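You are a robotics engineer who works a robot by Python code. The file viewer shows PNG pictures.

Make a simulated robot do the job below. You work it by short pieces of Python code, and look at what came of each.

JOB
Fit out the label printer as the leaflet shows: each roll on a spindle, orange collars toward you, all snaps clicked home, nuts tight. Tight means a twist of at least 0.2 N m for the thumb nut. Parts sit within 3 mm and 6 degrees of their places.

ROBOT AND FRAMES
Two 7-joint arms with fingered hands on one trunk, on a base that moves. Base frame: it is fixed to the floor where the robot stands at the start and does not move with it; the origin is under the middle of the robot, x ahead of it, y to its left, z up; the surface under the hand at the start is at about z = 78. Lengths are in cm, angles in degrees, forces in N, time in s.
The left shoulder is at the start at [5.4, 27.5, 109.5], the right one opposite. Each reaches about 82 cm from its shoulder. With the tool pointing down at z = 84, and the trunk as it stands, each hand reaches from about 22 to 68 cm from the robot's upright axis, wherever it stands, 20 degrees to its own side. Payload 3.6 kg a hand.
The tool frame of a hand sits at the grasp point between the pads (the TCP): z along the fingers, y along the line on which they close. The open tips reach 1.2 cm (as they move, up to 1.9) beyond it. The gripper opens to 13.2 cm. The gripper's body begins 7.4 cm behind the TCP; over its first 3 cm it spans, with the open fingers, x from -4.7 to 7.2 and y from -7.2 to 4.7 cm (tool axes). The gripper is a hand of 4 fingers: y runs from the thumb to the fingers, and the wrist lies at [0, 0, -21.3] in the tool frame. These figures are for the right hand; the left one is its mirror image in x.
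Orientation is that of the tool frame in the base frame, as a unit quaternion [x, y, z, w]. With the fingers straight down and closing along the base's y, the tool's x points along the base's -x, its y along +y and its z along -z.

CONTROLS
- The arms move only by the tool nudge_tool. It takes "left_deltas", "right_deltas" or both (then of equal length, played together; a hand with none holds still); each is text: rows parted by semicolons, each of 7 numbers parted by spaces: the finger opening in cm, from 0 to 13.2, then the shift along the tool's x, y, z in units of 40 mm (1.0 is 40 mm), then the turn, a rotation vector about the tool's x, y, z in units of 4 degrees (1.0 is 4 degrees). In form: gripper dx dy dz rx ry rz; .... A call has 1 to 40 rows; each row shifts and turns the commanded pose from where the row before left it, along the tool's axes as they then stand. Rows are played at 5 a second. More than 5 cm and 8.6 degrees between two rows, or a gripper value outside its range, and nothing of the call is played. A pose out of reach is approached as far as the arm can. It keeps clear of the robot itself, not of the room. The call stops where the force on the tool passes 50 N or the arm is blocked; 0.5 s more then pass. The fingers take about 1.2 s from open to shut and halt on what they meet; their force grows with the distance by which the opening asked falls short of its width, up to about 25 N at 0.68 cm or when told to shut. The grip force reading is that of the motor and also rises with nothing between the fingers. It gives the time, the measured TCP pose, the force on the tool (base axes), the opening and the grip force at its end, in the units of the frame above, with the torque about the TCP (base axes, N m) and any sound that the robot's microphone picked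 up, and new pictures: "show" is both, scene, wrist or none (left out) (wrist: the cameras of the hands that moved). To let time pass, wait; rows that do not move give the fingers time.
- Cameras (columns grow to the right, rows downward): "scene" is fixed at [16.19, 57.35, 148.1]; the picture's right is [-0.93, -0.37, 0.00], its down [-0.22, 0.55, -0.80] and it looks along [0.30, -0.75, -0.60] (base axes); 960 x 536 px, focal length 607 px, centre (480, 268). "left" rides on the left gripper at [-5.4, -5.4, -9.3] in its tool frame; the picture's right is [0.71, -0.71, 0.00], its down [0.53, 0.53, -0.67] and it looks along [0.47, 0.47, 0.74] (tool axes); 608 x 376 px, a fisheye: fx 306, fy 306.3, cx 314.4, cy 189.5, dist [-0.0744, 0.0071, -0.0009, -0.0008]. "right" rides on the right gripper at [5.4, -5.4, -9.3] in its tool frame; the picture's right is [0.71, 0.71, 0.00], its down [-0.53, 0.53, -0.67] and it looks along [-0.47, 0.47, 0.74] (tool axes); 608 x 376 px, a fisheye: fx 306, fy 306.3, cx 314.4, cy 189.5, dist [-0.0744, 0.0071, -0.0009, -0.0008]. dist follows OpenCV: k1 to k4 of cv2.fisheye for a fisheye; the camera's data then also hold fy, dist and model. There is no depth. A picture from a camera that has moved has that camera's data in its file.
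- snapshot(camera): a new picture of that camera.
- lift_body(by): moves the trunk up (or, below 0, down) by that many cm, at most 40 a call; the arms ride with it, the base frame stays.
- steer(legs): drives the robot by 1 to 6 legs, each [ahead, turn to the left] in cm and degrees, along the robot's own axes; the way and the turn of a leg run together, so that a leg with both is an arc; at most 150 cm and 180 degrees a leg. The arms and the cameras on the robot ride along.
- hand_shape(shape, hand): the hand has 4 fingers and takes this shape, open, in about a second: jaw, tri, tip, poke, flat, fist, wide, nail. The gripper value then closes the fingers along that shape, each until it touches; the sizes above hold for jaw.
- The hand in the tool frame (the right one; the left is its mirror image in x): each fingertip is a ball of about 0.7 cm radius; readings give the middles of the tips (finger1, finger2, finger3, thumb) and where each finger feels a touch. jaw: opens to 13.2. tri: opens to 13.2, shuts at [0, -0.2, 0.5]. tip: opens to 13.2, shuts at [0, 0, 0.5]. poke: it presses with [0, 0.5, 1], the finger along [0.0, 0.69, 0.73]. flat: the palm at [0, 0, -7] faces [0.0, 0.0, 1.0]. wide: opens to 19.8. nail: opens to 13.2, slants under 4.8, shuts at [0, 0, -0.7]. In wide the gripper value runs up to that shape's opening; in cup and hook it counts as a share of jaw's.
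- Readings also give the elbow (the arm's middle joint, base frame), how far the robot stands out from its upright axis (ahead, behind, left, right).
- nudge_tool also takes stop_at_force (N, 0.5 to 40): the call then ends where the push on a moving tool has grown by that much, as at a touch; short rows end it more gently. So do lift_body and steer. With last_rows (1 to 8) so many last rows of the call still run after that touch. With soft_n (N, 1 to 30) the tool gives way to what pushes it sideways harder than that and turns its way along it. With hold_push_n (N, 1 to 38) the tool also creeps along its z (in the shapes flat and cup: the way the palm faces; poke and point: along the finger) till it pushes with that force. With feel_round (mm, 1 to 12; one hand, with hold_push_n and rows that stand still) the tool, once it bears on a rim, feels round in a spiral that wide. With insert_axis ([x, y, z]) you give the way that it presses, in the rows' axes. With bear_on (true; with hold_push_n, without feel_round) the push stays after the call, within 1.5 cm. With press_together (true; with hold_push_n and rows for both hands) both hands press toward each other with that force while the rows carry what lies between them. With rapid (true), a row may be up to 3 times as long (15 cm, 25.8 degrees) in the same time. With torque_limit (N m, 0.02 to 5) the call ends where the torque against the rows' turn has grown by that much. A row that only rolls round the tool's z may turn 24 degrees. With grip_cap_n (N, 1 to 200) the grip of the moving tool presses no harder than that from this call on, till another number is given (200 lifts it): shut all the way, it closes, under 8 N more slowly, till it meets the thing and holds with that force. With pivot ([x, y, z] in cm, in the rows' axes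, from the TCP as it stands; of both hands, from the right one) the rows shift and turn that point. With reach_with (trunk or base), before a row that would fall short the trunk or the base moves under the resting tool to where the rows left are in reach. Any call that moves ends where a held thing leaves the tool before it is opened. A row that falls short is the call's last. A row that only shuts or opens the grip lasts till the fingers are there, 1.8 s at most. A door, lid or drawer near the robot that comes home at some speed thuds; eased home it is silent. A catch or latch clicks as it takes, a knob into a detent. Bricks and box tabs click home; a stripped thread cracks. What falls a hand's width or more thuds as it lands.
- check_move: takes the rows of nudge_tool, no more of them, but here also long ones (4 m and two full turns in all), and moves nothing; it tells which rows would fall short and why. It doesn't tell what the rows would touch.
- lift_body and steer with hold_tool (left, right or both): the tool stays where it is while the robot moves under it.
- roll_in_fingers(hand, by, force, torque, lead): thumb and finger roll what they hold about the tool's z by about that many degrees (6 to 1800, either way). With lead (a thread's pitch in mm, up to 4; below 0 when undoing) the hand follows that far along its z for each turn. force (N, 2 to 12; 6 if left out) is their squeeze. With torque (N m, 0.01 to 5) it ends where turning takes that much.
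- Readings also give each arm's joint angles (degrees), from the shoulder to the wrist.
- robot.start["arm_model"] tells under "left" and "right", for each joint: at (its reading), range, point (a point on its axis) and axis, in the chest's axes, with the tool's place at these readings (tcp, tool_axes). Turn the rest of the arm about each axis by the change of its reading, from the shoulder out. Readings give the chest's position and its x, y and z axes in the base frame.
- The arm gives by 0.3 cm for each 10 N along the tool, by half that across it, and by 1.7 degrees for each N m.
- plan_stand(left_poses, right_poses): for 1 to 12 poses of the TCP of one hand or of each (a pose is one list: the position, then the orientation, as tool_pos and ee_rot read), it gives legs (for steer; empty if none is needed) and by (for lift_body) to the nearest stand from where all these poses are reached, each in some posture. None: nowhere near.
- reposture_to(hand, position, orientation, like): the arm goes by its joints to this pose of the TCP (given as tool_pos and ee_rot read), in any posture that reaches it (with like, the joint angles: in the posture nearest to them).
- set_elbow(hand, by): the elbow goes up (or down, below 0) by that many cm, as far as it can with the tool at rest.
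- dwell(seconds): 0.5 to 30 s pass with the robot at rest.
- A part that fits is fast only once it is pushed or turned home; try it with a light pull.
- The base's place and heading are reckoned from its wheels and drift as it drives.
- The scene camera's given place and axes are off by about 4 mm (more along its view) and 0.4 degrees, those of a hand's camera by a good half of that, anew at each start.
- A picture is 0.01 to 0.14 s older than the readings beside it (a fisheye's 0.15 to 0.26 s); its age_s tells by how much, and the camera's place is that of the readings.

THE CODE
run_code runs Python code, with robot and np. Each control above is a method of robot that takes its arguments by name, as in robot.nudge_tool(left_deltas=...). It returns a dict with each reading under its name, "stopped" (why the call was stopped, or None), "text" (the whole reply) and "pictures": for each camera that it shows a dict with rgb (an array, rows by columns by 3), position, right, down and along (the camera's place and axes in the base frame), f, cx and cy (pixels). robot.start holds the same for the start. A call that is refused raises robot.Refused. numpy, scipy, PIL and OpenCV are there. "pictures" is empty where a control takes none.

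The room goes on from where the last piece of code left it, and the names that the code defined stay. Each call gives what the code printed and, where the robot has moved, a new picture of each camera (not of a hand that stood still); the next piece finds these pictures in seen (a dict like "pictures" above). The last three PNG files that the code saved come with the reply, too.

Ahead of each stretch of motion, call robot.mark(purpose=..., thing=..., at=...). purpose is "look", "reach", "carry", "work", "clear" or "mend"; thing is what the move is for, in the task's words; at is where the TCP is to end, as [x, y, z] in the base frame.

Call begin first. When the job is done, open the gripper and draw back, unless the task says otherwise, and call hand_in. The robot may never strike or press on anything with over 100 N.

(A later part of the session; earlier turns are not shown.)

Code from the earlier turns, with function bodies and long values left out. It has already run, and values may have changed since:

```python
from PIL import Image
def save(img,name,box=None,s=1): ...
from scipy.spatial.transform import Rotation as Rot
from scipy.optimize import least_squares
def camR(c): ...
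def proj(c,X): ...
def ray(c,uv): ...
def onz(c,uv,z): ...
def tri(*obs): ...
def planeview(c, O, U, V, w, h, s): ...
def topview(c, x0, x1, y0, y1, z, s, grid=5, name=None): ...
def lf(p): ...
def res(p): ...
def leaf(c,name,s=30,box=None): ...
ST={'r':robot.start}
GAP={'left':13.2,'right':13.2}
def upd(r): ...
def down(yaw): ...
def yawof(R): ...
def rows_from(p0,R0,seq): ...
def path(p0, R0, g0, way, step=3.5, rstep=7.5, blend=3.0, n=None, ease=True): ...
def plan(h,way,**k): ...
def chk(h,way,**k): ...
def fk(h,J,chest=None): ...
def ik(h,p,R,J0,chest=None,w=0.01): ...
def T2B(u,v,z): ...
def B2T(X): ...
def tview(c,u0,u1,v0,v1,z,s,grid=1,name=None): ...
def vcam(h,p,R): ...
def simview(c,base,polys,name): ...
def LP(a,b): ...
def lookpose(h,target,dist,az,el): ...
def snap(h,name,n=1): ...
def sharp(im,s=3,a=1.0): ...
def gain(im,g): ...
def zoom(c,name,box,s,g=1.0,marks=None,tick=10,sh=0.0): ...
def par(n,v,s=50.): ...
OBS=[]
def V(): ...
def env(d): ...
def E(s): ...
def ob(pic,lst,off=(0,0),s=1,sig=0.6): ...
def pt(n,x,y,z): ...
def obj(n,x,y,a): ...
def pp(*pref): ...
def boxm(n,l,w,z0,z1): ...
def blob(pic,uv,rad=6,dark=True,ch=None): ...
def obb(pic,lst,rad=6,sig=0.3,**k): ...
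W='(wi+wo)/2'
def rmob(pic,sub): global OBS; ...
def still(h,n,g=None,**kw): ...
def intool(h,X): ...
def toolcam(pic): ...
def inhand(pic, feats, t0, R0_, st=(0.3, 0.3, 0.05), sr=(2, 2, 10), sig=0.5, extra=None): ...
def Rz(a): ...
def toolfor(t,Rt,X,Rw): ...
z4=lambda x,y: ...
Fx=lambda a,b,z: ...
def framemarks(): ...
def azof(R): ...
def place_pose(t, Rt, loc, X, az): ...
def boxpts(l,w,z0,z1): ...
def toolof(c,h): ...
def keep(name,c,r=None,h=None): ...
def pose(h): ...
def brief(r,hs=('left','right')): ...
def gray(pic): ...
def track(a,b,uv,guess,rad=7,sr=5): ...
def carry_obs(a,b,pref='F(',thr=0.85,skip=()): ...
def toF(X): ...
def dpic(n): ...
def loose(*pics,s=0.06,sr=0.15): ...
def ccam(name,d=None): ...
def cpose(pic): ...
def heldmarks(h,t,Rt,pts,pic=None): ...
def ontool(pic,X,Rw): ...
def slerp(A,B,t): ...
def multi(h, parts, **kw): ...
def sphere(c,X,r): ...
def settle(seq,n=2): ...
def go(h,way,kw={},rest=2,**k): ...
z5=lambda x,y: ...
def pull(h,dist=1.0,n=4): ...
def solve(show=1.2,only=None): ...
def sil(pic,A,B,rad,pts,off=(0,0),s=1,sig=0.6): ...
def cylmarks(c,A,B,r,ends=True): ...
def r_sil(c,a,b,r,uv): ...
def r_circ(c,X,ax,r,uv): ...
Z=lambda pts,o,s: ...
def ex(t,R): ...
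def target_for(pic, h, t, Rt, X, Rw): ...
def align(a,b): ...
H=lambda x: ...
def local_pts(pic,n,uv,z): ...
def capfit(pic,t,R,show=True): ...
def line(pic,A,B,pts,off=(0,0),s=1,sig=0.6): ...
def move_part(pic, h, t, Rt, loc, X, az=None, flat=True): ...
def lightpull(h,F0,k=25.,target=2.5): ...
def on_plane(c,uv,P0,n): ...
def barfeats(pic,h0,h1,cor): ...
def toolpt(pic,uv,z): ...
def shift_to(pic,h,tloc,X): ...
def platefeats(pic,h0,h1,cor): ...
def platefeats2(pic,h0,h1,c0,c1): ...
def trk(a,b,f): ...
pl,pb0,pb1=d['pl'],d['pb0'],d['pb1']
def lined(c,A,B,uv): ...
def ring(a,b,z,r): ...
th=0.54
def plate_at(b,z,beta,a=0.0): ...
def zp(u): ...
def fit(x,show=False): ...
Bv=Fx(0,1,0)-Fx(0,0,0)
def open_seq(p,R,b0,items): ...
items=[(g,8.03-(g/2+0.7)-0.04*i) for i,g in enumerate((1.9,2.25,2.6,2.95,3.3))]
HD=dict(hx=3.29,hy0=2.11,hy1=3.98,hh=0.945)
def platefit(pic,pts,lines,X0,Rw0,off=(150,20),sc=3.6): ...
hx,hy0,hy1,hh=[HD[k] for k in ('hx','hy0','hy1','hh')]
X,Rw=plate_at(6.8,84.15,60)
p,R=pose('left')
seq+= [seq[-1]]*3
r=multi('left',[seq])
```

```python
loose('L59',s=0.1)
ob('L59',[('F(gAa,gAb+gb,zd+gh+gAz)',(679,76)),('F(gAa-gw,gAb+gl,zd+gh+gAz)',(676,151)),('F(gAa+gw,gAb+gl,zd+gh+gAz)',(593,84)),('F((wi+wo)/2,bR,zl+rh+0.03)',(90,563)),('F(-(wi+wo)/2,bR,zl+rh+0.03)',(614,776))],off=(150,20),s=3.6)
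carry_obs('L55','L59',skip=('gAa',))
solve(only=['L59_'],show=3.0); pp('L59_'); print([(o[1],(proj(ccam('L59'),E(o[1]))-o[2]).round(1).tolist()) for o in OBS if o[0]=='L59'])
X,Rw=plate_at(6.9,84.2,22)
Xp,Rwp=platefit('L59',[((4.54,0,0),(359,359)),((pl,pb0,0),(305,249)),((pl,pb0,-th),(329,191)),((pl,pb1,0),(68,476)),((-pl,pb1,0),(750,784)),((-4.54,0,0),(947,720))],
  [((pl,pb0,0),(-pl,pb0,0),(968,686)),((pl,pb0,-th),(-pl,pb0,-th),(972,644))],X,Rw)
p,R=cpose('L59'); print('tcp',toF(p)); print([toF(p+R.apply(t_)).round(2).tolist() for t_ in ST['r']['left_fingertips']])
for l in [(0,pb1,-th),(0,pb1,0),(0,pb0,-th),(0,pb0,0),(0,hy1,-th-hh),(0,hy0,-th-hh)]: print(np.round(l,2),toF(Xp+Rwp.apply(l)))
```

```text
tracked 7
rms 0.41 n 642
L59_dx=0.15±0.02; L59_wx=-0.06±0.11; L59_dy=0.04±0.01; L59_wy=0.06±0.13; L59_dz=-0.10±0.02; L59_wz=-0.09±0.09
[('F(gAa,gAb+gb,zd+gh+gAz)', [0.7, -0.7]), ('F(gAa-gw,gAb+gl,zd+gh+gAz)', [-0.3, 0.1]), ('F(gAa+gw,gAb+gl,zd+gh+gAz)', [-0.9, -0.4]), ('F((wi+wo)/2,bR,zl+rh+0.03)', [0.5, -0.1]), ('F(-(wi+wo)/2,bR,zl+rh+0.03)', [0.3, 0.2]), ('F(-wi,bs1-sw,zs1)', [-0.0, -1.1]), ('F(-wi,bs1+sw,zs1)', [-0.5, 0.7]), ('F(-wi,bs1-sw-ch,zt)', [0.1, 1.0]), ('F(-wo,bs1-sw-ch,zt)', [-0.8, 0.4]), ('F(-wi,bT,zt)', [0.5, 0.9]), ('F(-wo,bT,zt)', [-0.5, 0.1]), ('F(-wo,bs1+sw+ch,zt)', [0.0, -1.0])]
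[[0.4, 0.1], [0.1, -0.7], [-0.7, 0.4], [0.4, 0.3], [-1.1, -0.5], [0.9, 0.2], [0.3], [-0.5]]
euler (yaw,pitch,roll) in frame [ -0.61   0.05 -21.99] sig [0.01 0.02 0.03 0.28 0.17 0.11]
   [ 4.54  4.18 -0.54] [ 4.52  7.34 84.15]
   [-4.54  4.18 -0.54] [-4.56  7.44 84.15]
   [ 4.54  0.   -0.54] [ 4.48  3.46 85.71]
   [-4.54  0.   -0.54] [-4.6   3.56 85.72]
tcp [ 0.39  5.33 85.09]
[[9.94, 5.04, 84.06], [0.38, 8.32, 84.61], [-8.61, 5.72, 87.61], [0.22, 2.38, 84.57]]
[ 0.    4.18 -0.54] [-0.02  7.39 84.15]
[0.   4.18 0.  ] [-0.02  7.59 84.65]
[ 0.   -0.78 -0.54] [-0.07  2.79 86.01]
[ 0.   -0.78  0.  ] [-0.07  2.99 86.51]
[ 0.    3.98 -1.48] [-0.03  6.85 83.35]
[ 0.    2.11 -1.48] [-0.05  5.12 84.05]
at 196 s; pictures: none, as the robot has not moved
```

```python
p,R=pose('left'); Av=Fx(1,0,0)-Fx(0,0,0)
r=go('left',[(p-0.66*Bv+0.06*Av+[0,0,0.12],R)],rest=3,n=5,ease=False,kw=dict(stop_at_force=2.5)); print(r['left_fingertips'])
c=snap('left','L60',3)
zoom(ccam('L60'),'a.png',(150,20,470,320),3.6,g=-0.55,tick=20)
```

```text
t 198.1 stopped: None
  left [43.16, -10.66, 85.08] yaw -16.58 z [-0.199, 0.052, -0.979] F [0.44, 0.15, 0.38] T [0.02, -0.01, -0.03] gap 4.76 grip 0.0 J [79.0, 30.2, -66.5, 102.7, -87.1, 94.1, 3.9]
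  extra {'left_touch': [None, [0.07, 2.46, 0.5], None, None]}
[[-9.56, -0.01, -0.97], [0.04, 3.12, 0.49], [9.34, 0.11, -0.61], [0.05, -3.07, 0.51]]
at 198 s; pictures: scene, left, a.png
```

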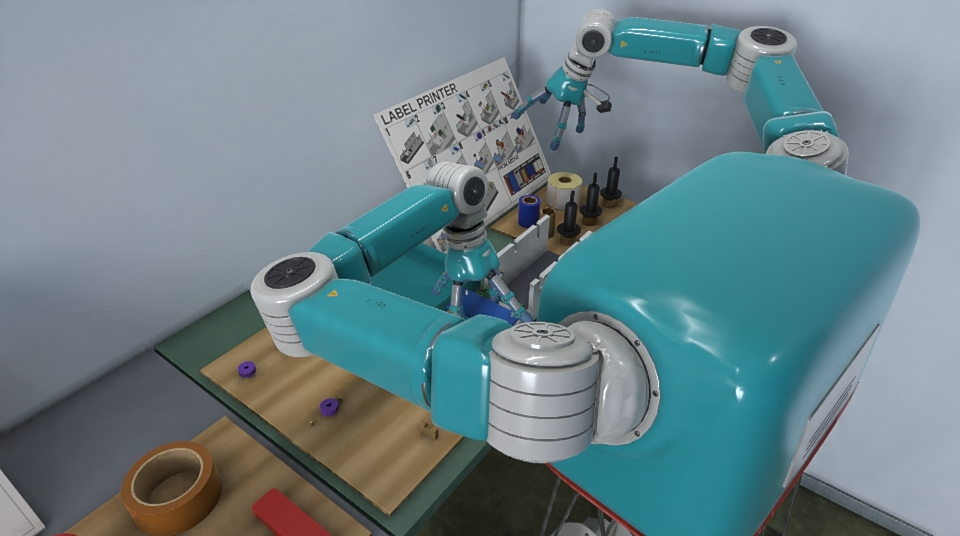

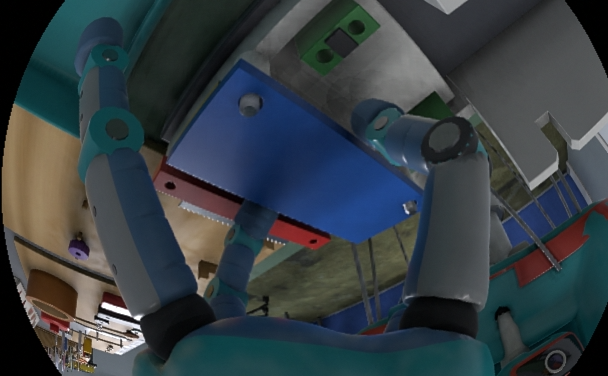

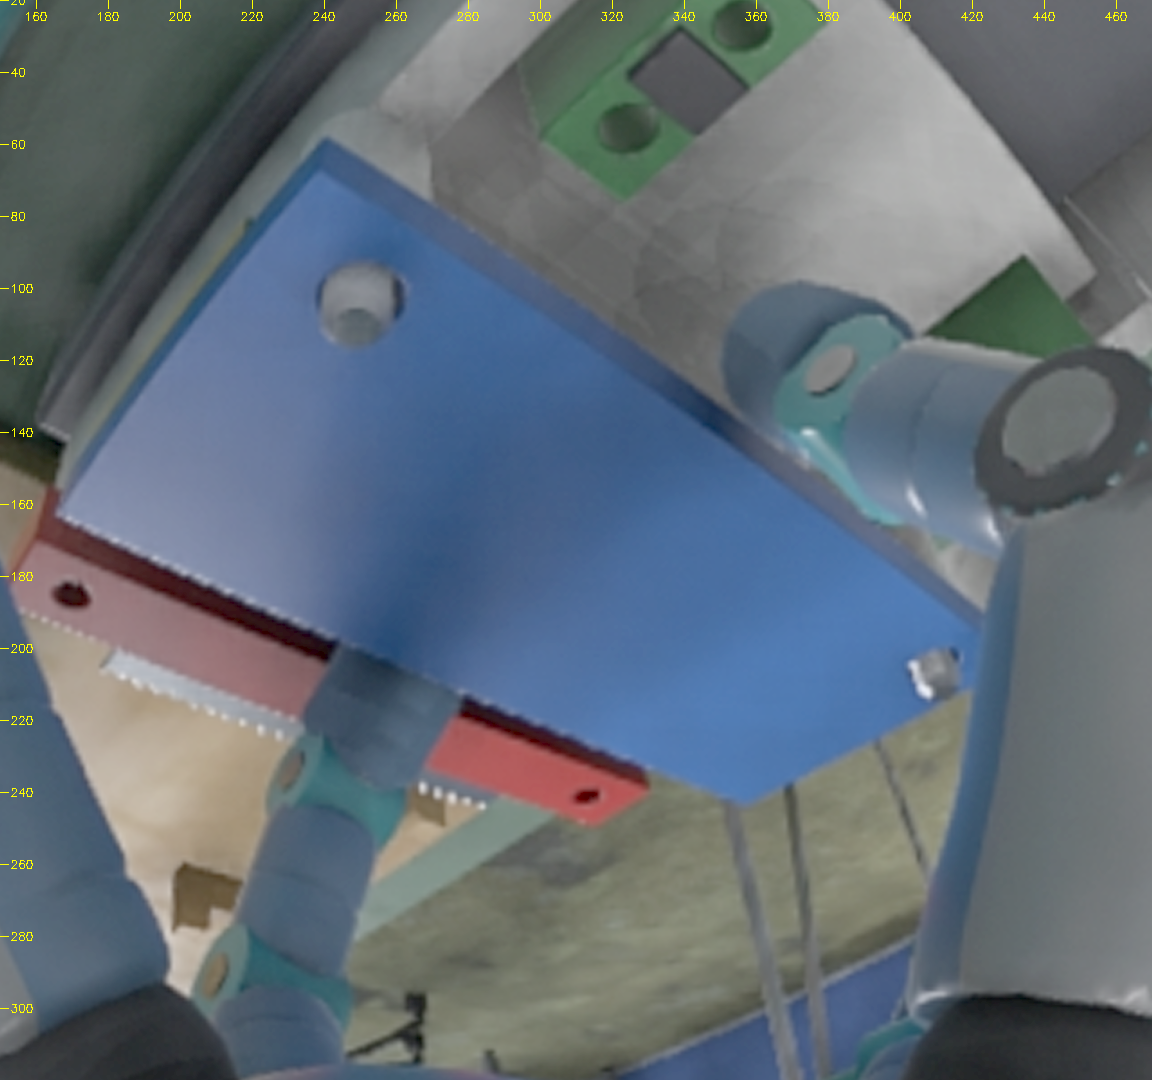

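```python
loose('L60',s=0.1); carry_obs('L59','L60'); solve(only=['L60_'],show=3.0); pp('L60_')
X,Rw=plate_at(7.17,84.5,2)
Xp,Rwp=platefit('L60',[((pl,pb0,0),(320,165)),((pl,pb0,-th),(327,138)),((pl,pb1,0),(57,515)),((-pl,pb1,0),(741,807))],
  [((pl,pb0,0),(-pl,pb0,0),(978,628)),((pl,pb0,-th),(-pl,pb0,-th),(980,606)),((-pl,pb0,0),(-pl,pb1,0),(968,690))],X,Rw)
p,R=cpose('L60'); print('tcp',toF(p)); print([toF(p+R.apply(t_)).round(2).tolist() for t_ in ST['r']['left_fingertips']])
# spacer height from L58
c=ccam('L58')
for z in (84.4,84.5,84.6): print(z,(proj(c,Fx(W,'bS',z))-[150,20])*3.6)
```

```text
tracked 11
rms 0.42 n 653
L60_dx=0.10±0.02; L60_wx=-0.08±0.11; L60_dy=0.05±0.01; L60_wy=0.09±0.13; L60_dz=-0.02±0.02; L60_wz=-0.13±0.10
[[-0.0, 0.5], [0.1, -0.9], [-0.1, 0.1], [1.0, -0.2], [-0.5], [-0.6], [-0.5]]
euler (yaw,pitch,roll) in frame [-0.13  0.15 -4.76] sig [0.01 0.02 0.04 0.44 0.2  0.12]
   [ 4.54  4.18 -0.54] [ 4.5   7.09 84.41]
   [-4.54  4.18 -0.54] [-4.58  7.11 84.43]
   [ 4.54  0.   -0.54] [ 4.49  2.93 84.75]
   [-4.54  0.   -0.54] [-4.59  2.95 84.78]
tcp [ 0.4   4.67 85.05]
[[9.95, 4.37, 84.03], [0.35, 7.79, 84.55], [-8.6, 5.07, 87.58], [0.16, 1.61, 84.6]]
84.4 [430.6  160.91]
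84.5 [430.88 165.81]
84.6 [431.17 170.81]
at 198 s; pictures: none, as the robot has not moved
```

```python
p,R=pose('left')
robot.mark(purpose='clear',thing='blue plate',at=[43.6,-9.5,89.5])
r=go('left',[(p+[0,0,0.25],R,5.6),(p+[0,0,1.6],R,6.0),(p+0.6*Bv+[0,0,4.4],down(-12),6.0)],rest=3,step=1.2,rstep=5,blend=0.4)
c=snap('left','L61',3)
zoom(ccam('L61'),'a.png',(170,0,470,260),3.8,g=-0.6,tick=20)
```

```text
t 200.0 stopped: None
  left [43.32, -9.99, 89.57] yaw -12.05 z [0.005, 0.0, -1.0] F [0.27, 0.42, -0.18] T [-0.03, -0.01, 0.01] gap 5.94 grip 0.0 J [85.3, 32.7, -65.6, 112.3, -91.0, 96.6, 17.4]
at 200 s; pictures: scene, left, a.png
```

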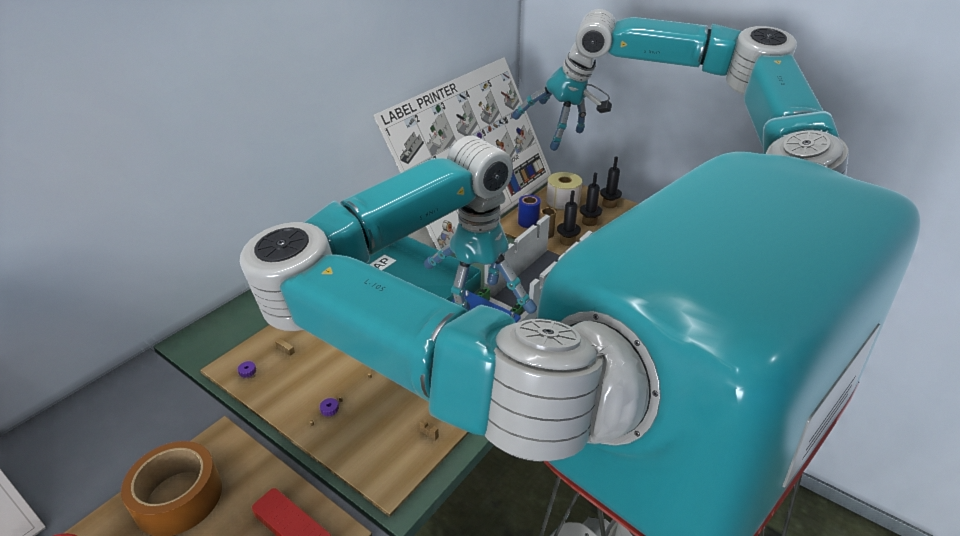

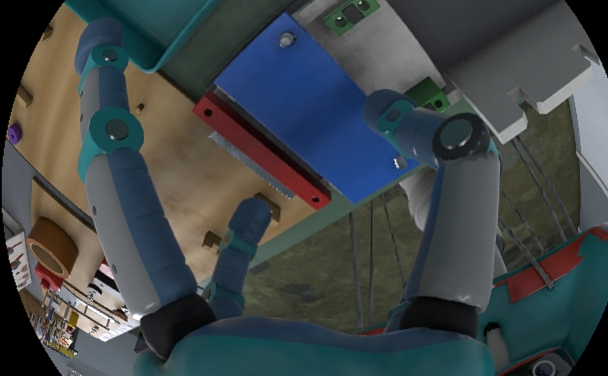

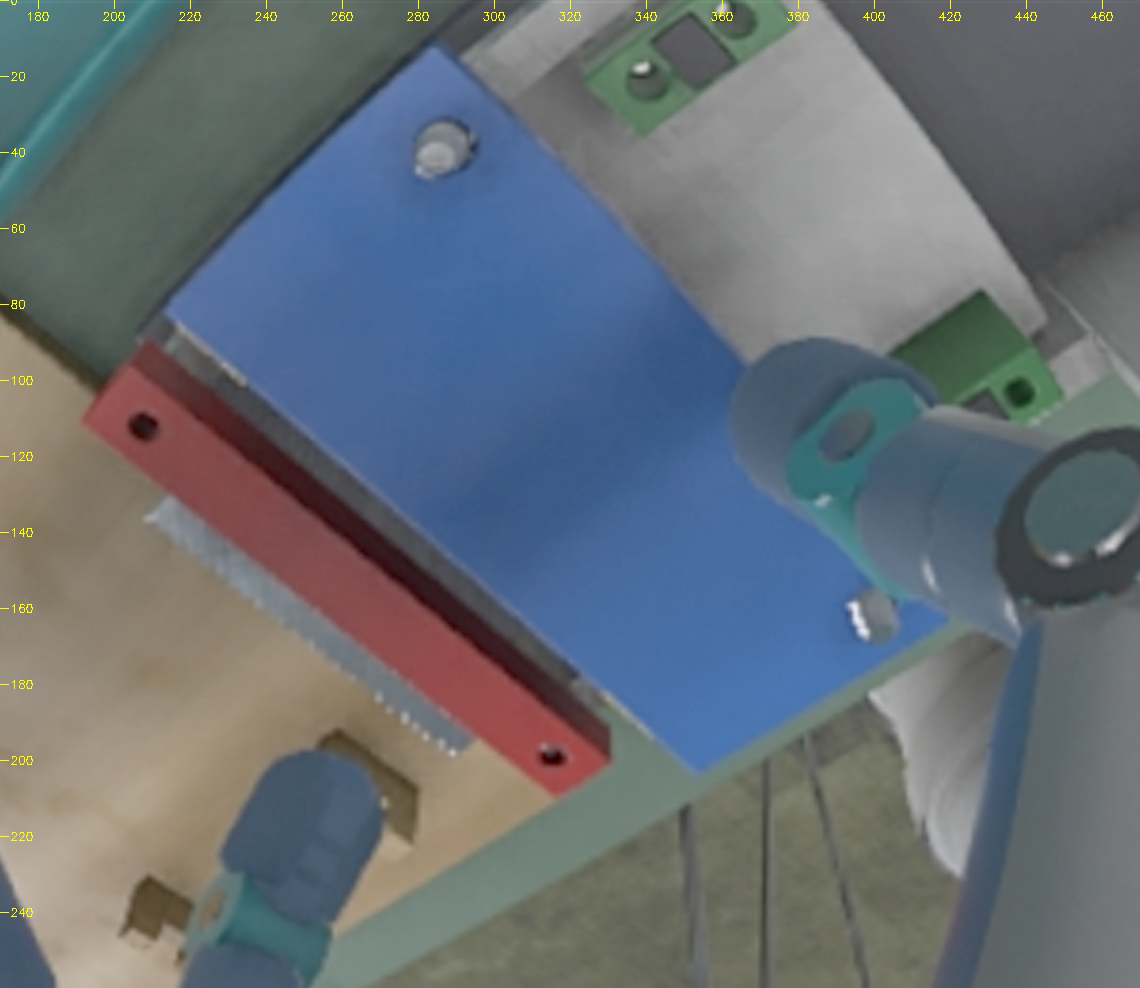

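```python
loose('L61',s=0.1)
ob('L61',[('F(gAa,gAb+gb,zd+gh+gAz)',(647,81)),('F(gAa-gw,gAb+gl,zd+gh+gAz)',(642,138)),('F(gAa+gw,gAb+gl,zd+gh+gAz)',(584,79)),('F((wi+wo)/2,bR,zl+rh+0.03)',(143,427)),('F(-(wi+wo)/2,bR,zl+rh+0.03)',(552,756)),('F(gBa,gBb-gb,zd+gh+gBz)',(1019,392)),('F((wi+wo)/2,bS,85.85)',(436,158))],off=(170,0),s=3.8)
carry_obs('L55','L61',skip=('gAa',))
solve(only=['L61_'],show=3.0); pp('L61_'); print([(o[1],(proj(ccam('L61'),E(o[1]))-o[2]).round(1).tolist()) for o in OBS if o[0]=='L61'])
X,Rw=plate_at(7.17,84.5,0)
Xp,Rwp=platefit('L61',[((pl,pb0,0),(431,45)),((pl,pb1,0),(168,307)),((-pl,pb1,0),(699,774)),((-pl,pb0,0),(950,622)),((4.54,0,0),(447,146))],[],X,Rw,off=(170,0),sc=3.8)
N=E('Q("nA")'); hov=np.array([N[0],N[1],84.0])
robot.mark(purpose='reach',thing='purple thumb nut',at=[round(N[0],1),round(N[1],1),80.2])
r=go('left',[((51,1,88.8),down(50),6),(hov+[0,0,1.5],down(110),6),(hov,down(118.5),6)],rest=0,step=3.0,rstep=8.3,blend=2.0)
r=upd(robot.hand_shape(shape='jaw',hand='left')); GAP['left']=13.2; brief(r,('left',))
c=snap('left','L62',3)
zoom(ccam('L62'),'a.png',(220,40,420,200),5,g=-0.7,tick=10,marks=[N])
```

```text
tracked 7
rms 0.42 n 667
L61_dx=0.06±0.02; L61_wx=0.01±0.12; L61_dy=-0.02±0.02; L61_wy=0.02±0.14; L61_dz=-0.12±0.03; L61_wz=-0.14±0.09
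[('F(gAa,gAb+gb,zd+gh+gAz)', [0.5, -0.5]), ('F(gAa-gw,gAb+gl,zd+gh+gAz)', [-0.4, -0.4]), ('F(gAa+gw,gAb+gl,zd+gh+gAz)', [-0.1, -0.4]), ('F((wi+wo)/2,bR,zl+rh+0.03)', [0.3, -0.2]), ('F(-(wi+wo)/2,bR,zl+rh+0.03)', [0.4, 0.6]), ('F(gBa,gBb-gb,zd+gh+gBz)', [0.1, 0.2]), ('F((wi+wo)/2,bS,85.85)', [-0.2, 0.0]), ('F(-wi,bs1-sw,zs1)', [-0.1, -0.1]), ('F(-wi,bs1+sw,zs1)', [-0.7, 0.4]), ('F(-wi,bs1-sw-ch,zt)', [-0.9, 0.8]), ('F(-wo,bs1-sw-ch,zt)', [-1.0, 0.4]), ('F(-wi,bT,zt)', [0.2, -0.6]), ('F(-wo,bT,zt)', [0.6, -0.2]), ('F(-wo,bs1+sw+ch,zt)', [0.2, 0.3])]
[[0.4, 0.3], [0.2, 0.4], [-0.4, -0.1], [0.3, 0.0], [-0.5, -0.6]]
euler (yaw,pitch,roll) in frame [ 0.16  1.26 -1.69] sig [0.01 0.02 0.06 0.68 0.44 0.16]
   [ 4.54  4.18 -0.54] [ 4.46  7.16 84.23]
   [-4.54  4.18 -0.54] [-4.61  7.14 84.43]
   [ 4.54  0.   -0.54] [ 4.48  2.98 84.35]
   [-4.54  0.   -0.54] [-4.6   2.96 84.55]
t 204.5 stopped: None
  left [58.1, 11.69, 84.29] yaw -241.70 z [-0.001, 0.0, -1.0] F [0.5, -1.2, 0.1] T [-0.01, 0.0, 0.0] gap 5.94 grip 0.1 J [62.4, 73.0, -59.2, 117.7, -93.9, 87.0, 109.6]
t 205.4 stopped: None
  left [58.11, 11.7, 84.3] yaw -241.70 z [-0.001, 0.0, -1.0] F [-0.1, -0.9, 0.7] T [0.04, -0.01, 0.0] gap 12.47 grip 0.0 J [62.4, 73.0, -59.2, 117.7, -93.8, 87.0, 109.5]
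at 206 s; pictures: scene, left, a.png
```

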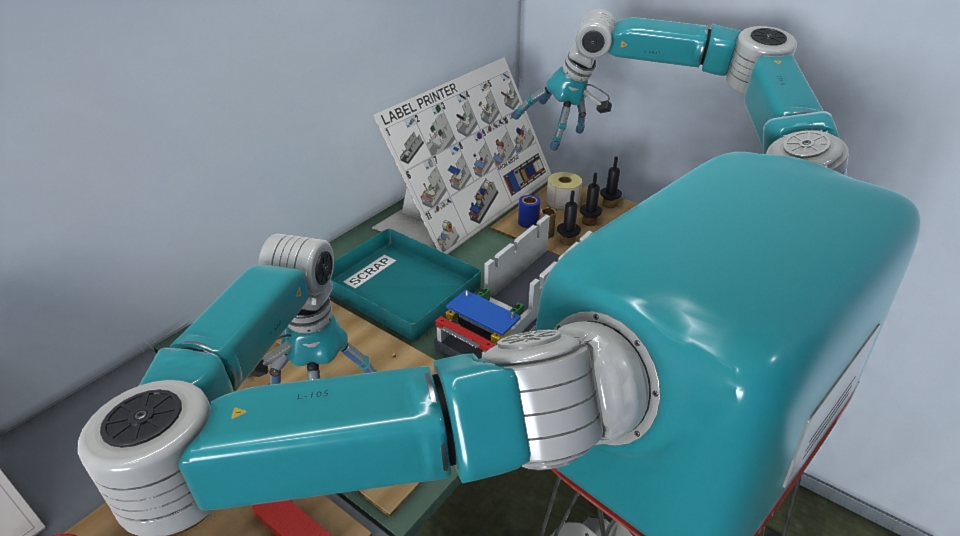

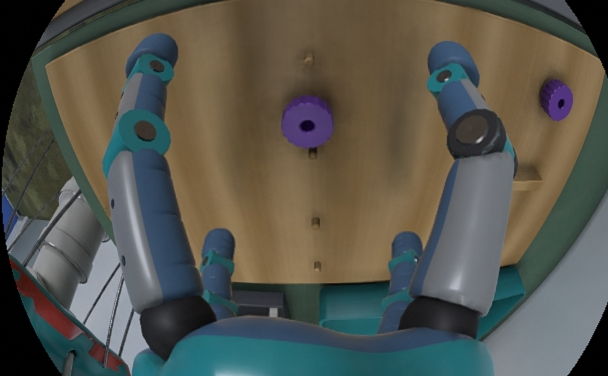

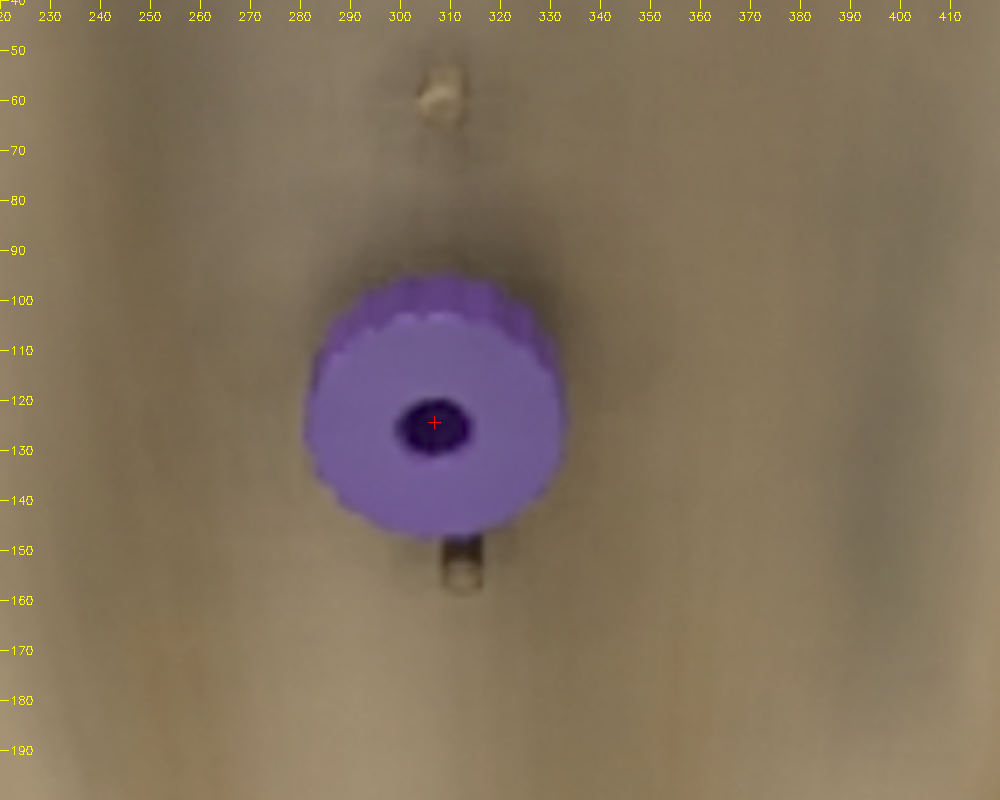

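```python
loose('L62',s=0.1); obb('L62',[('Q("nA")',(307,125.3))],rad=11); obb('L62',[('Q("nB")',(561,103))],rad=6,sig=0.6)
ob('L43',[('Q("nA")',(303.5,272.5))],sig=1.0)
solve(only=['L62_','nA','nB'],show=3); pp('L62_','nA','nB')
N=E('Q("nA")')
p1,_=shift_to('L62','left',np.zeros(3),[N[0],N[1],80.2]); R=down(118.5)
r=go('left',[(p1+[0,0,2.0],R,4.2),(p1,R,4.0)],rest=2,step=0.9,blend=0.3)
c=snap('left','L63',2)
zoom(ccam('L63'),'a.png',(220,90,400,250),5,g=-0.7,tick=10,marks=[N])
```

```text
Q("nA") [306.79 125.31] dia cm 0.64
Q("nB") [560.66 103.08] dia cm 0.50
rms 0.43 n 670
nA_x=57.93±0.01; nA_y=11.87±0.01; nA_z=80.10±0.02; nB_x=73.96±0.01; nB_y=10.25±0.01; nB_z=80.10±0.02; L62_dx=-0.00±0.02; L62_wx=0.01±0.15; L62_dy=-0.01±0.04; L62_wy=0.07±0.14; L62_dz=-0.13±0.06; L62_wz=0.01±0.12
t 207.6 stopped: None
  left [57.86, 11.92, 80.18] yaw -241.79 z [-0.002, -0.0, -1.0] F [0.02, -0.36, -0.08] T [0.0, -0.01, -0.02] gap 4.06 grip 0.1 J [58.4, 71.4, -61.4, 117.1, -98.8, 83.4, 109.5]
at 208 s; pictures: scene, left, a.png
```

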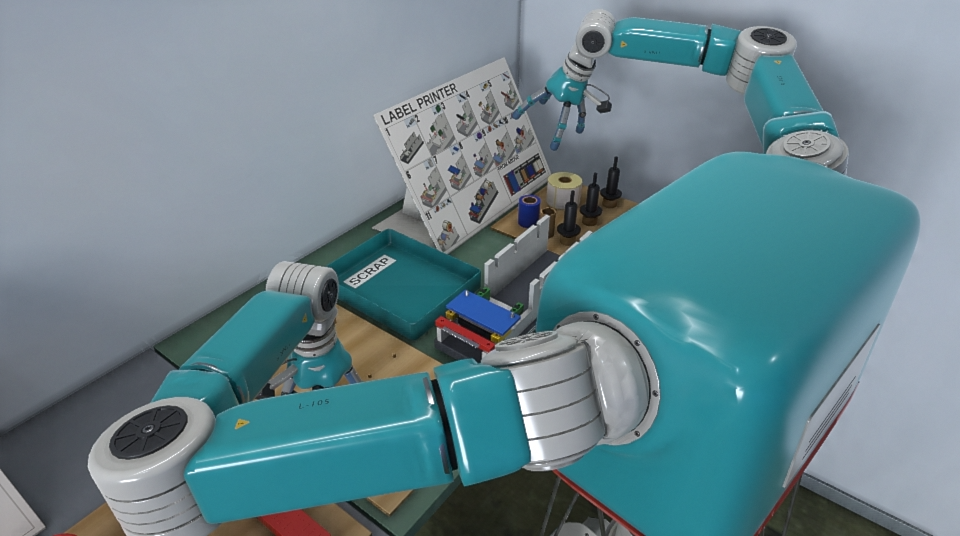

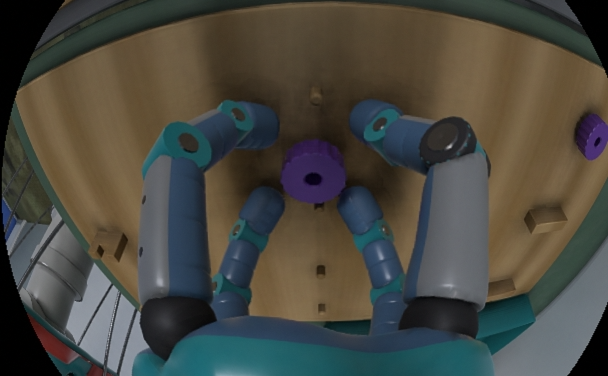

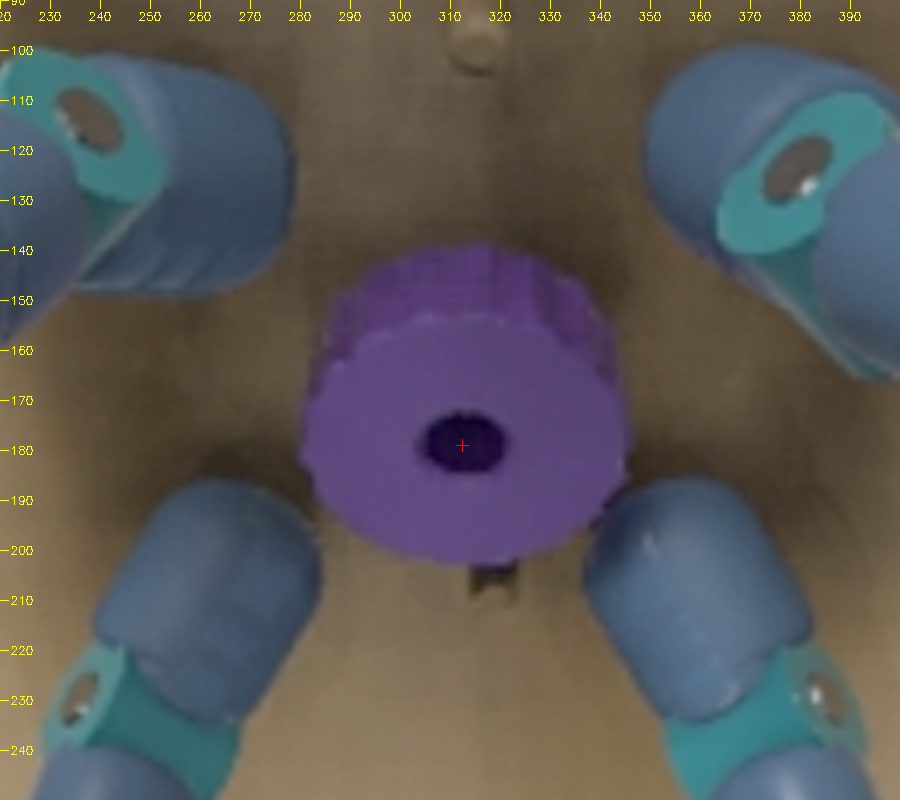

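```python
r=still('left',3,g=0,grip_cap_n=14); print(r['left_fingertips'])
c=snap('left','L64',2); u,dm=blob('L64',(312,179),12); print(u)
for z in (0.0,0.1,0.2): print(toolpt('L64',u,z))
tn=toolpt('L64',u,0.09); tnb=tn+[0,0,1.3]
X=Fx('-(wi+wo)/2','bS',86.15); Rt_=down(112); pt_=X-Rt_.apply(tnb); print(pt_)
robot.mark(purpose='carry',thing='purple thumb nut',at=(pt_-[0,0,0.4]).round(1).tolist())
p,R=pose('left')
r=go('left',[(p+[0,0,3.0],R),((44.5,-2.5,89.0),Rt_),(pt_+[0,0,0.8],Rt_),(pt_,Rt_)],rest=4,step=3.0,blend=2.5)
c=snap('left','L65',3)
zoom(ccam('L65'),'a.png',(130,10,500,280),3.1,g=-0.7,marks=framemarks(),tick=20)
```

```text
t 209.1 stopped: None
  left [57.86, 11.92, 80.17] yaw -241.78 z [-0.002, -0.0, -1.0] F [0.25, 0.08, 0.14] T [-0.02, 0.01, -0.01] gap 2.07 grip 14.0 J [58.4, 71.4, -61.4, 117.0, -98.8, 83.4, 109.5]
  extra {'left_touch': [[-1.23, 0.12, 0.47], [-0.15, 1.19, 0.44], [1.3, -0.05, 0.46], [0.11, -1.35, 0.46]]}
[[-1.61, -0.05, 0.53], [-0.04, 1.56, 0.55], [1.63, -0.05, 0.54], [0.05, -1.71, 0.54]]
[311.97 177.82]
[-0.02 -0.12  0.  ]
[ 0.03 -0.06  0.1 ]
[ 0.09 -0.    0.2 ]
[ 37.98 -10.95  87.54]
t 212.9 stopped: None
  left [38.23, -11.14, 87.31] yaw -247.79 z [0.005, 0.0, -1.0] F [-0.01, -0.15, -0.17] T [0.04, -0.02, 0.02] gap 2.06 grip 13.7 J [84.0, 25.8, -67.6, 115.9, -94.5, 96.5, 151.1]
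  extra {'left_touch': [[-1.23, 0.19, 0.43], [-0.12, 1.19, 0.51], [1.26, -0.02, 0.48], [0.14, -1.31, 0.54]]}
at 213 s; pictures: scene, left, a.png
```

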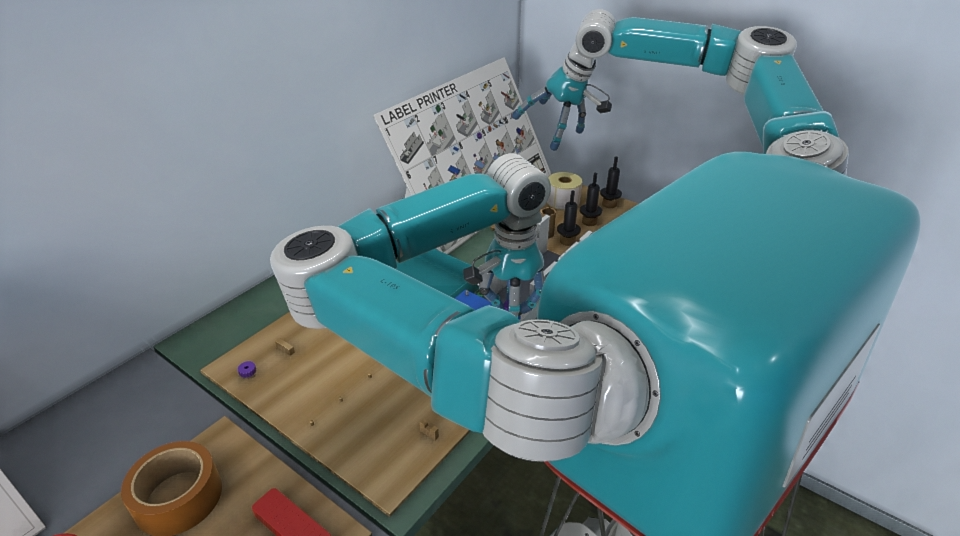

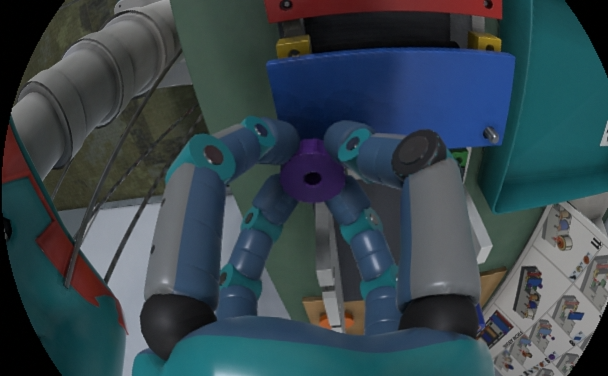

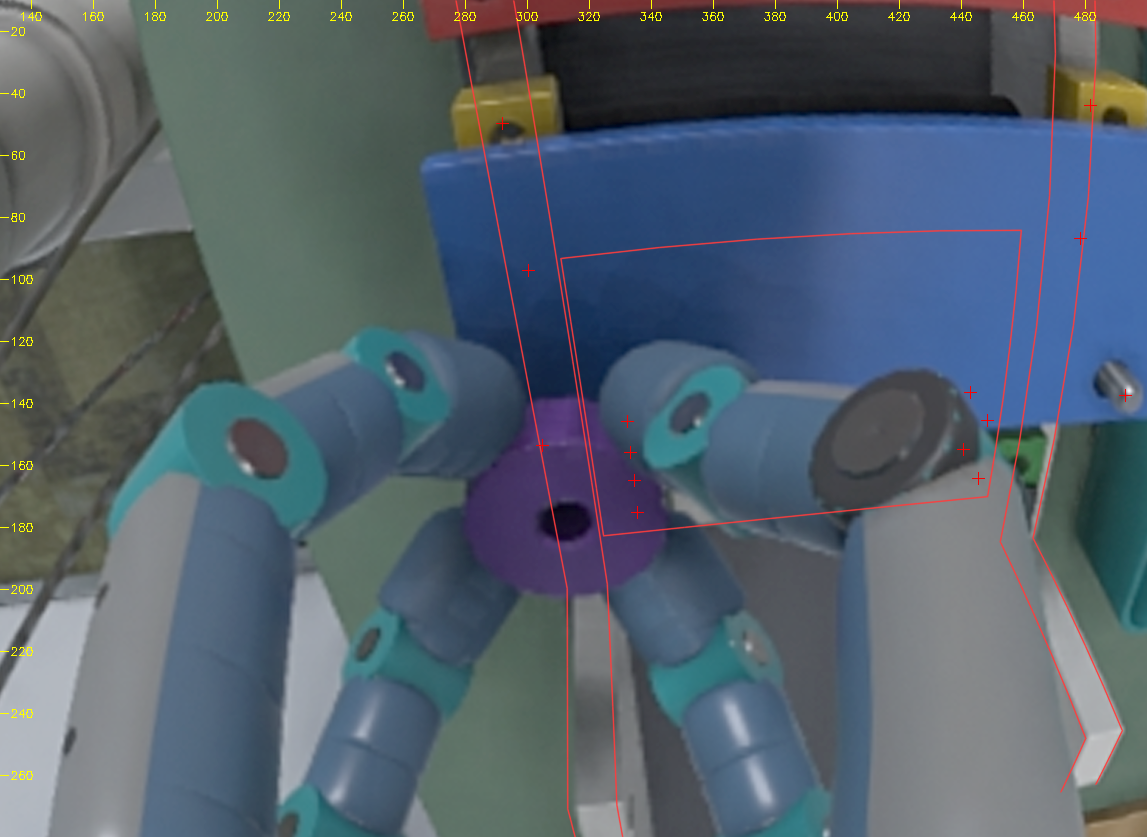

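```python
c=ccam('L65')
A=zoom(c,None,(260,0,330,70),7,g=-0.7,tick=10); B=zoom(c,None,(455,0,525,70),7,g=-0.7,tick=10)
C_=zoom(c,None,(455,110,525,180),7,g=-0.7,tick=10); D=zoom(c,None,(450,205,520,275),7,g=-0.7,tick=10)
Image.fromarray(np.vstack([np.hstack([A,B]),np.hstack([C_,D])])).save('a.png')
zoom(c,'b.png',(290,190,370,340),7,g=1.1,tick=10,marks=[Fx(a,b,z) for a in('-wi','-wo') for b,z in (('bT','zt'),('bs1+sw+ch','zt'),('bs1-sw-ch','zt'),('bs2+sw+ch','zt'),('bs2-sw-ch','zt'),('bE','zt'))])
```

```text
at 213 s; pictures: a.png, b.png
```

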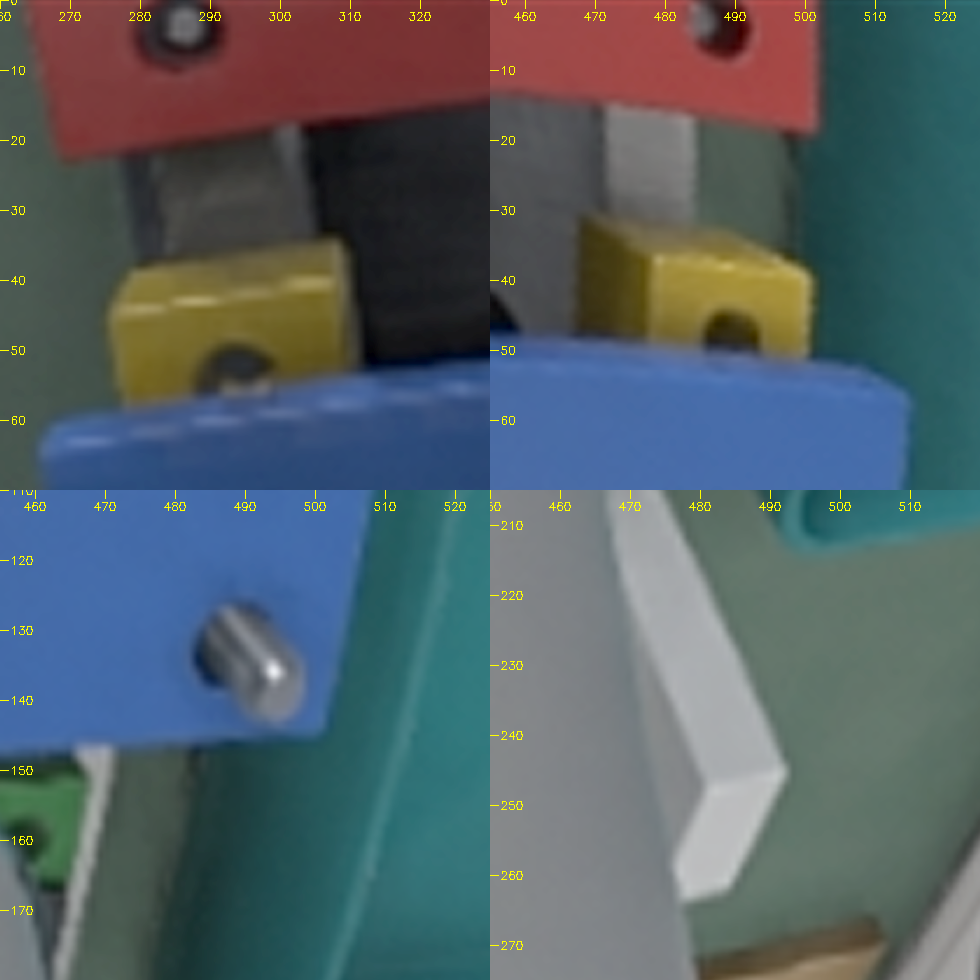

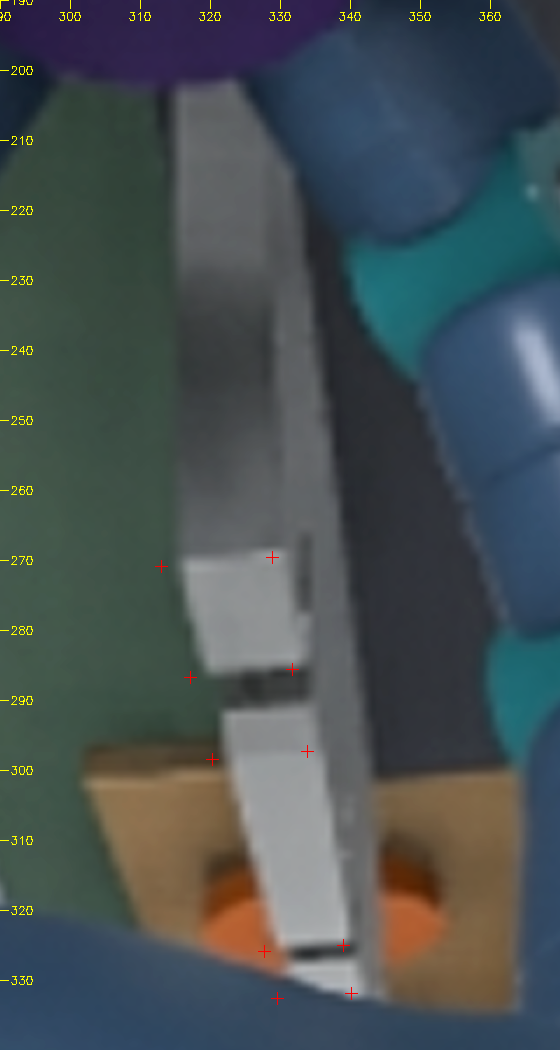

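```python
loose('L65',s=0.1)
ob('L65',[('F(-(wi+wo)/2,bR,zl+rh+0.03)',(178,32)),('F(-(wi+wo)/2-yw,(bY0+bY1)/2+yl,zl+yh+yAz)',(110,312)),('F(-(wi+wo)/2+yw,(bY0+bY1)/2+yl,zl+yh+yAz)',(341,283))],off=(260,0),s=7)
ob('L65',[('F((wi+wo)/2-yw,(bY0+bY1)/2+yl,zl+yh+yBz)',(650,258)),('F((wi+wo)/2+yw,(bY0+bY1)/2+yl,zl+yh+yBz)',(811,275))],off=(385,0),s=7)
ob('L65',[('F((wi+wo)/2,bS,85.85)',(283,695))],off=(455,40),s=7,sig=0.8)
ob('L65',[('F(wi,bT,zt)',(709,782)),('F(wo,bT,zt)',(787,770))],off=(380,135),s=7)
ob('L65',[('F(-wo,bT,zt)',(181,560)),('F(-wi,bT,zt)',(288,551)),('F(-wo,bs1+sw+ch,zt)',(207,675)),('F(-wi,bs1+sw+ch,zt)',(309,667)),('F(-wo,bs2+sw+ch,zt)',(280,947)),('F(-wi,bs2+sw+ch,zt)',(352,942))],off=(290,190),s=7)
solve(only=['L65_'],show=3); pp('L65_'); print([(proj(ccam('L65'),E(o[1]))-o[2]).round(1).tolist() for o in OBS if o[0]=='L65'])
u,dm=blob('L65',(312,178),12); print(u)
tn=toolpt('L65',u,0.12); tnb=tn+[0,0,1.3]; print(tn)
p,R=cpose('L65'); print(toF(p+R.apply(tnb)))
```

```text
rms 0.43 n 684
L65_dx=-0.09±0.01; L65_wx=0.01±0.12; L65_dy=0.12±0.01; L65_wy=-0.06±0.12; L65_dz=0.08±0.02; L65_wz=-0.04±0.07
[[0.3, -0.1], [-0.5, 0.4], [0.2, -0.6], [-0.3, -0.3], [0.1, 0.0], [-0.1, 0.7], [-0.3, 0.6], [0.2, -0.1], [-0.2, 0.3], [0.2, 0.2], [0.0, -0.3], [-0.1, -0.4], [-0.3, 0.0], [0.5, -0.1]]
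[312.09 177.96]
[ 0.05 -0.05  0.12]
[-4.36  2.93 85.98]
at 213 s; pictures: none, as the robot has not moved
```

```python
p1,R=shift_to('L65','left',tnb,Fx('-(wi+wo)/2','bS',85.98))
r=go('left',[(p1,R)],rest=2,n=1,ease=False)
c=snap('left','L66',2); loose('L66',s=0.1); carry_obs('L65','L66'); solve(only=['L66_'],show=9)
p,R=cpose('L66'); e_=toF(p+R.apply(tnb)); print(e_)
if np.hypot(e_[0]+4.54,e_[1]-2.99)<0.09:
    robot.mark(purpose='work',thing='purple thumb nut',at=[38.0,-10.95,86.6])
    r=still('left',5,hold_push_n=3,soft_n=2)
    c=snap('left','L67',2); loose('L67',s=0.1); carry_obs('L66','L67'); solve(only=['L67_'],show=9)
    p,R=cpose('L67'); print(toF(p+R.apply(tnb)),toF(p), blob('L67',(312,178),12))
```

```text
t 213.9 stopped: None
  left [38.11, -11.1, 87.41] yaw -247.87 z [0.005, -0.002, -1.0] F [-0.08, 0.0, -0.34] T [0.04, 0.0, 0.0] gap 2.06 grip 13.2 J [84.0, 25.8, -67.6, 116.2, -94.6, 96.5, 151.4]
  extra {'left_touch': [[-1.22, 0.1, 0.48], [-0.13, 1.3, 0.44], [1.25, -0.06, 0.51], [0.11, -1.29, 0.48]]}
tracked 13
rms 0.43 n 697
[-4.56  2.96 85.94]
t 215.2 stopped: None
  left [38.0, -10.99, 86.9] yaw -247.81 z [0.006, -0.0, -1.0] F [-0.7, 0.43, -0.31] T [0.05, -0.03, 0.01] gap 2.06 grip 13.8 J [83.5, 25.7, -68.1, 116.3, -95.3, 96.2, 151.4]
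  extra {'left_touch': [[-1.24, 0.04, 0.44], [-0.11, 1.18, 0.56], [1.31, -0.1, 0.46], [0.1, -1.32, 0.47]]}
tracked 11
rms 0.43 n 708
[-4.51  2.96 85.53] [-4.59  2.97 86.95] (array([311.5 , 177.55]), np.float64(14.78659947530644))
at 215 s; pictures: scene, left
```

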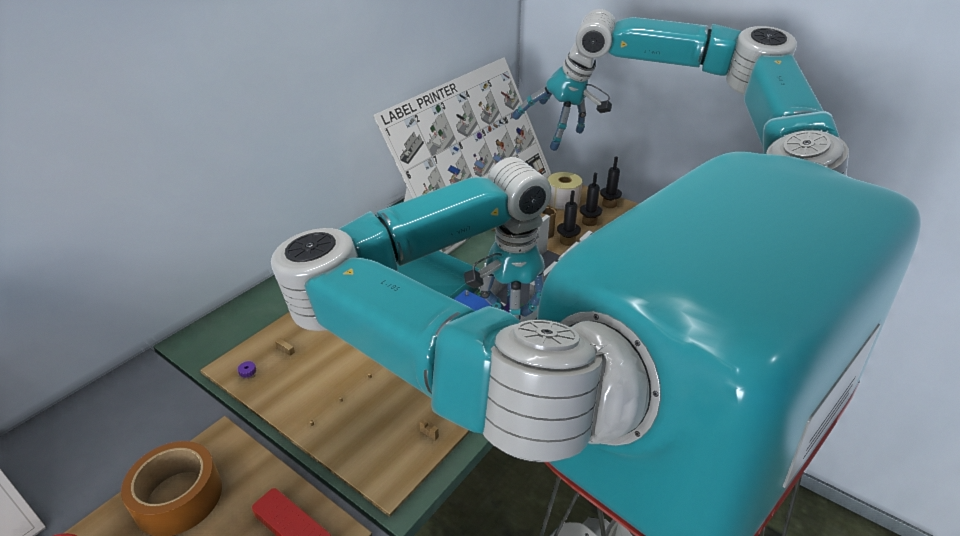

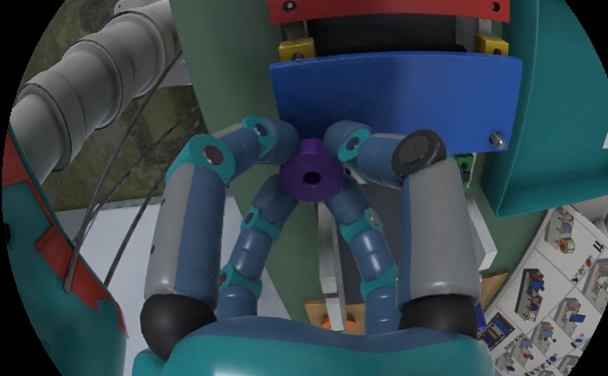

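```python
def turnrows(deg,n,g=0.0):
    w=np.ones(n); 
    if n>=4: w[0]=0.5; w[-1]=0.5
    return [f'{g:.2f} 0 0 0 0 0 {deg*x/w.sum()/4:.4f}' for x in w]
def rawrows(h,rows,**kw):
    r=upd(robot.nudge_tool(**{h+'_deltas':';'.join(rows)},**kw)); GAP[h]=float(rows[-1].split()[0]); brief(r,(h,)); return r
z0='0 0 0 0 0 0 0'
r=rawrows('left',[z0]*3+turnrows(90,6)+[z0]*2,hold_push_n=3,torque_limit=0.15)
c=snap('left','L68',2); print(blob('L68',(312,178),12))
```

```text
t 217.6 stopped: None
  left [38.13, -11.01, 86.82] yaw 22.23 z [0.004, 0.003, -1.0] F [0.87, 0.95, 2.47] T [0.0, -0.01, -0.01] gap 2.05 grip 13.7 J [85.8, 26.6, -70.4, 116.0, -93.6, 93.5, 61.4]
  extra {'left_touch': [[-1.22, 0.09, 0.54], [-0.09, 1.23, 0.47], [1.28, -0.12, 0.55], [0.01, -1.3, 0.47]]}
(array([311.33, 179.43]), np.float64(15.438373269920511))
at 218 s; pictures: scene, left
```

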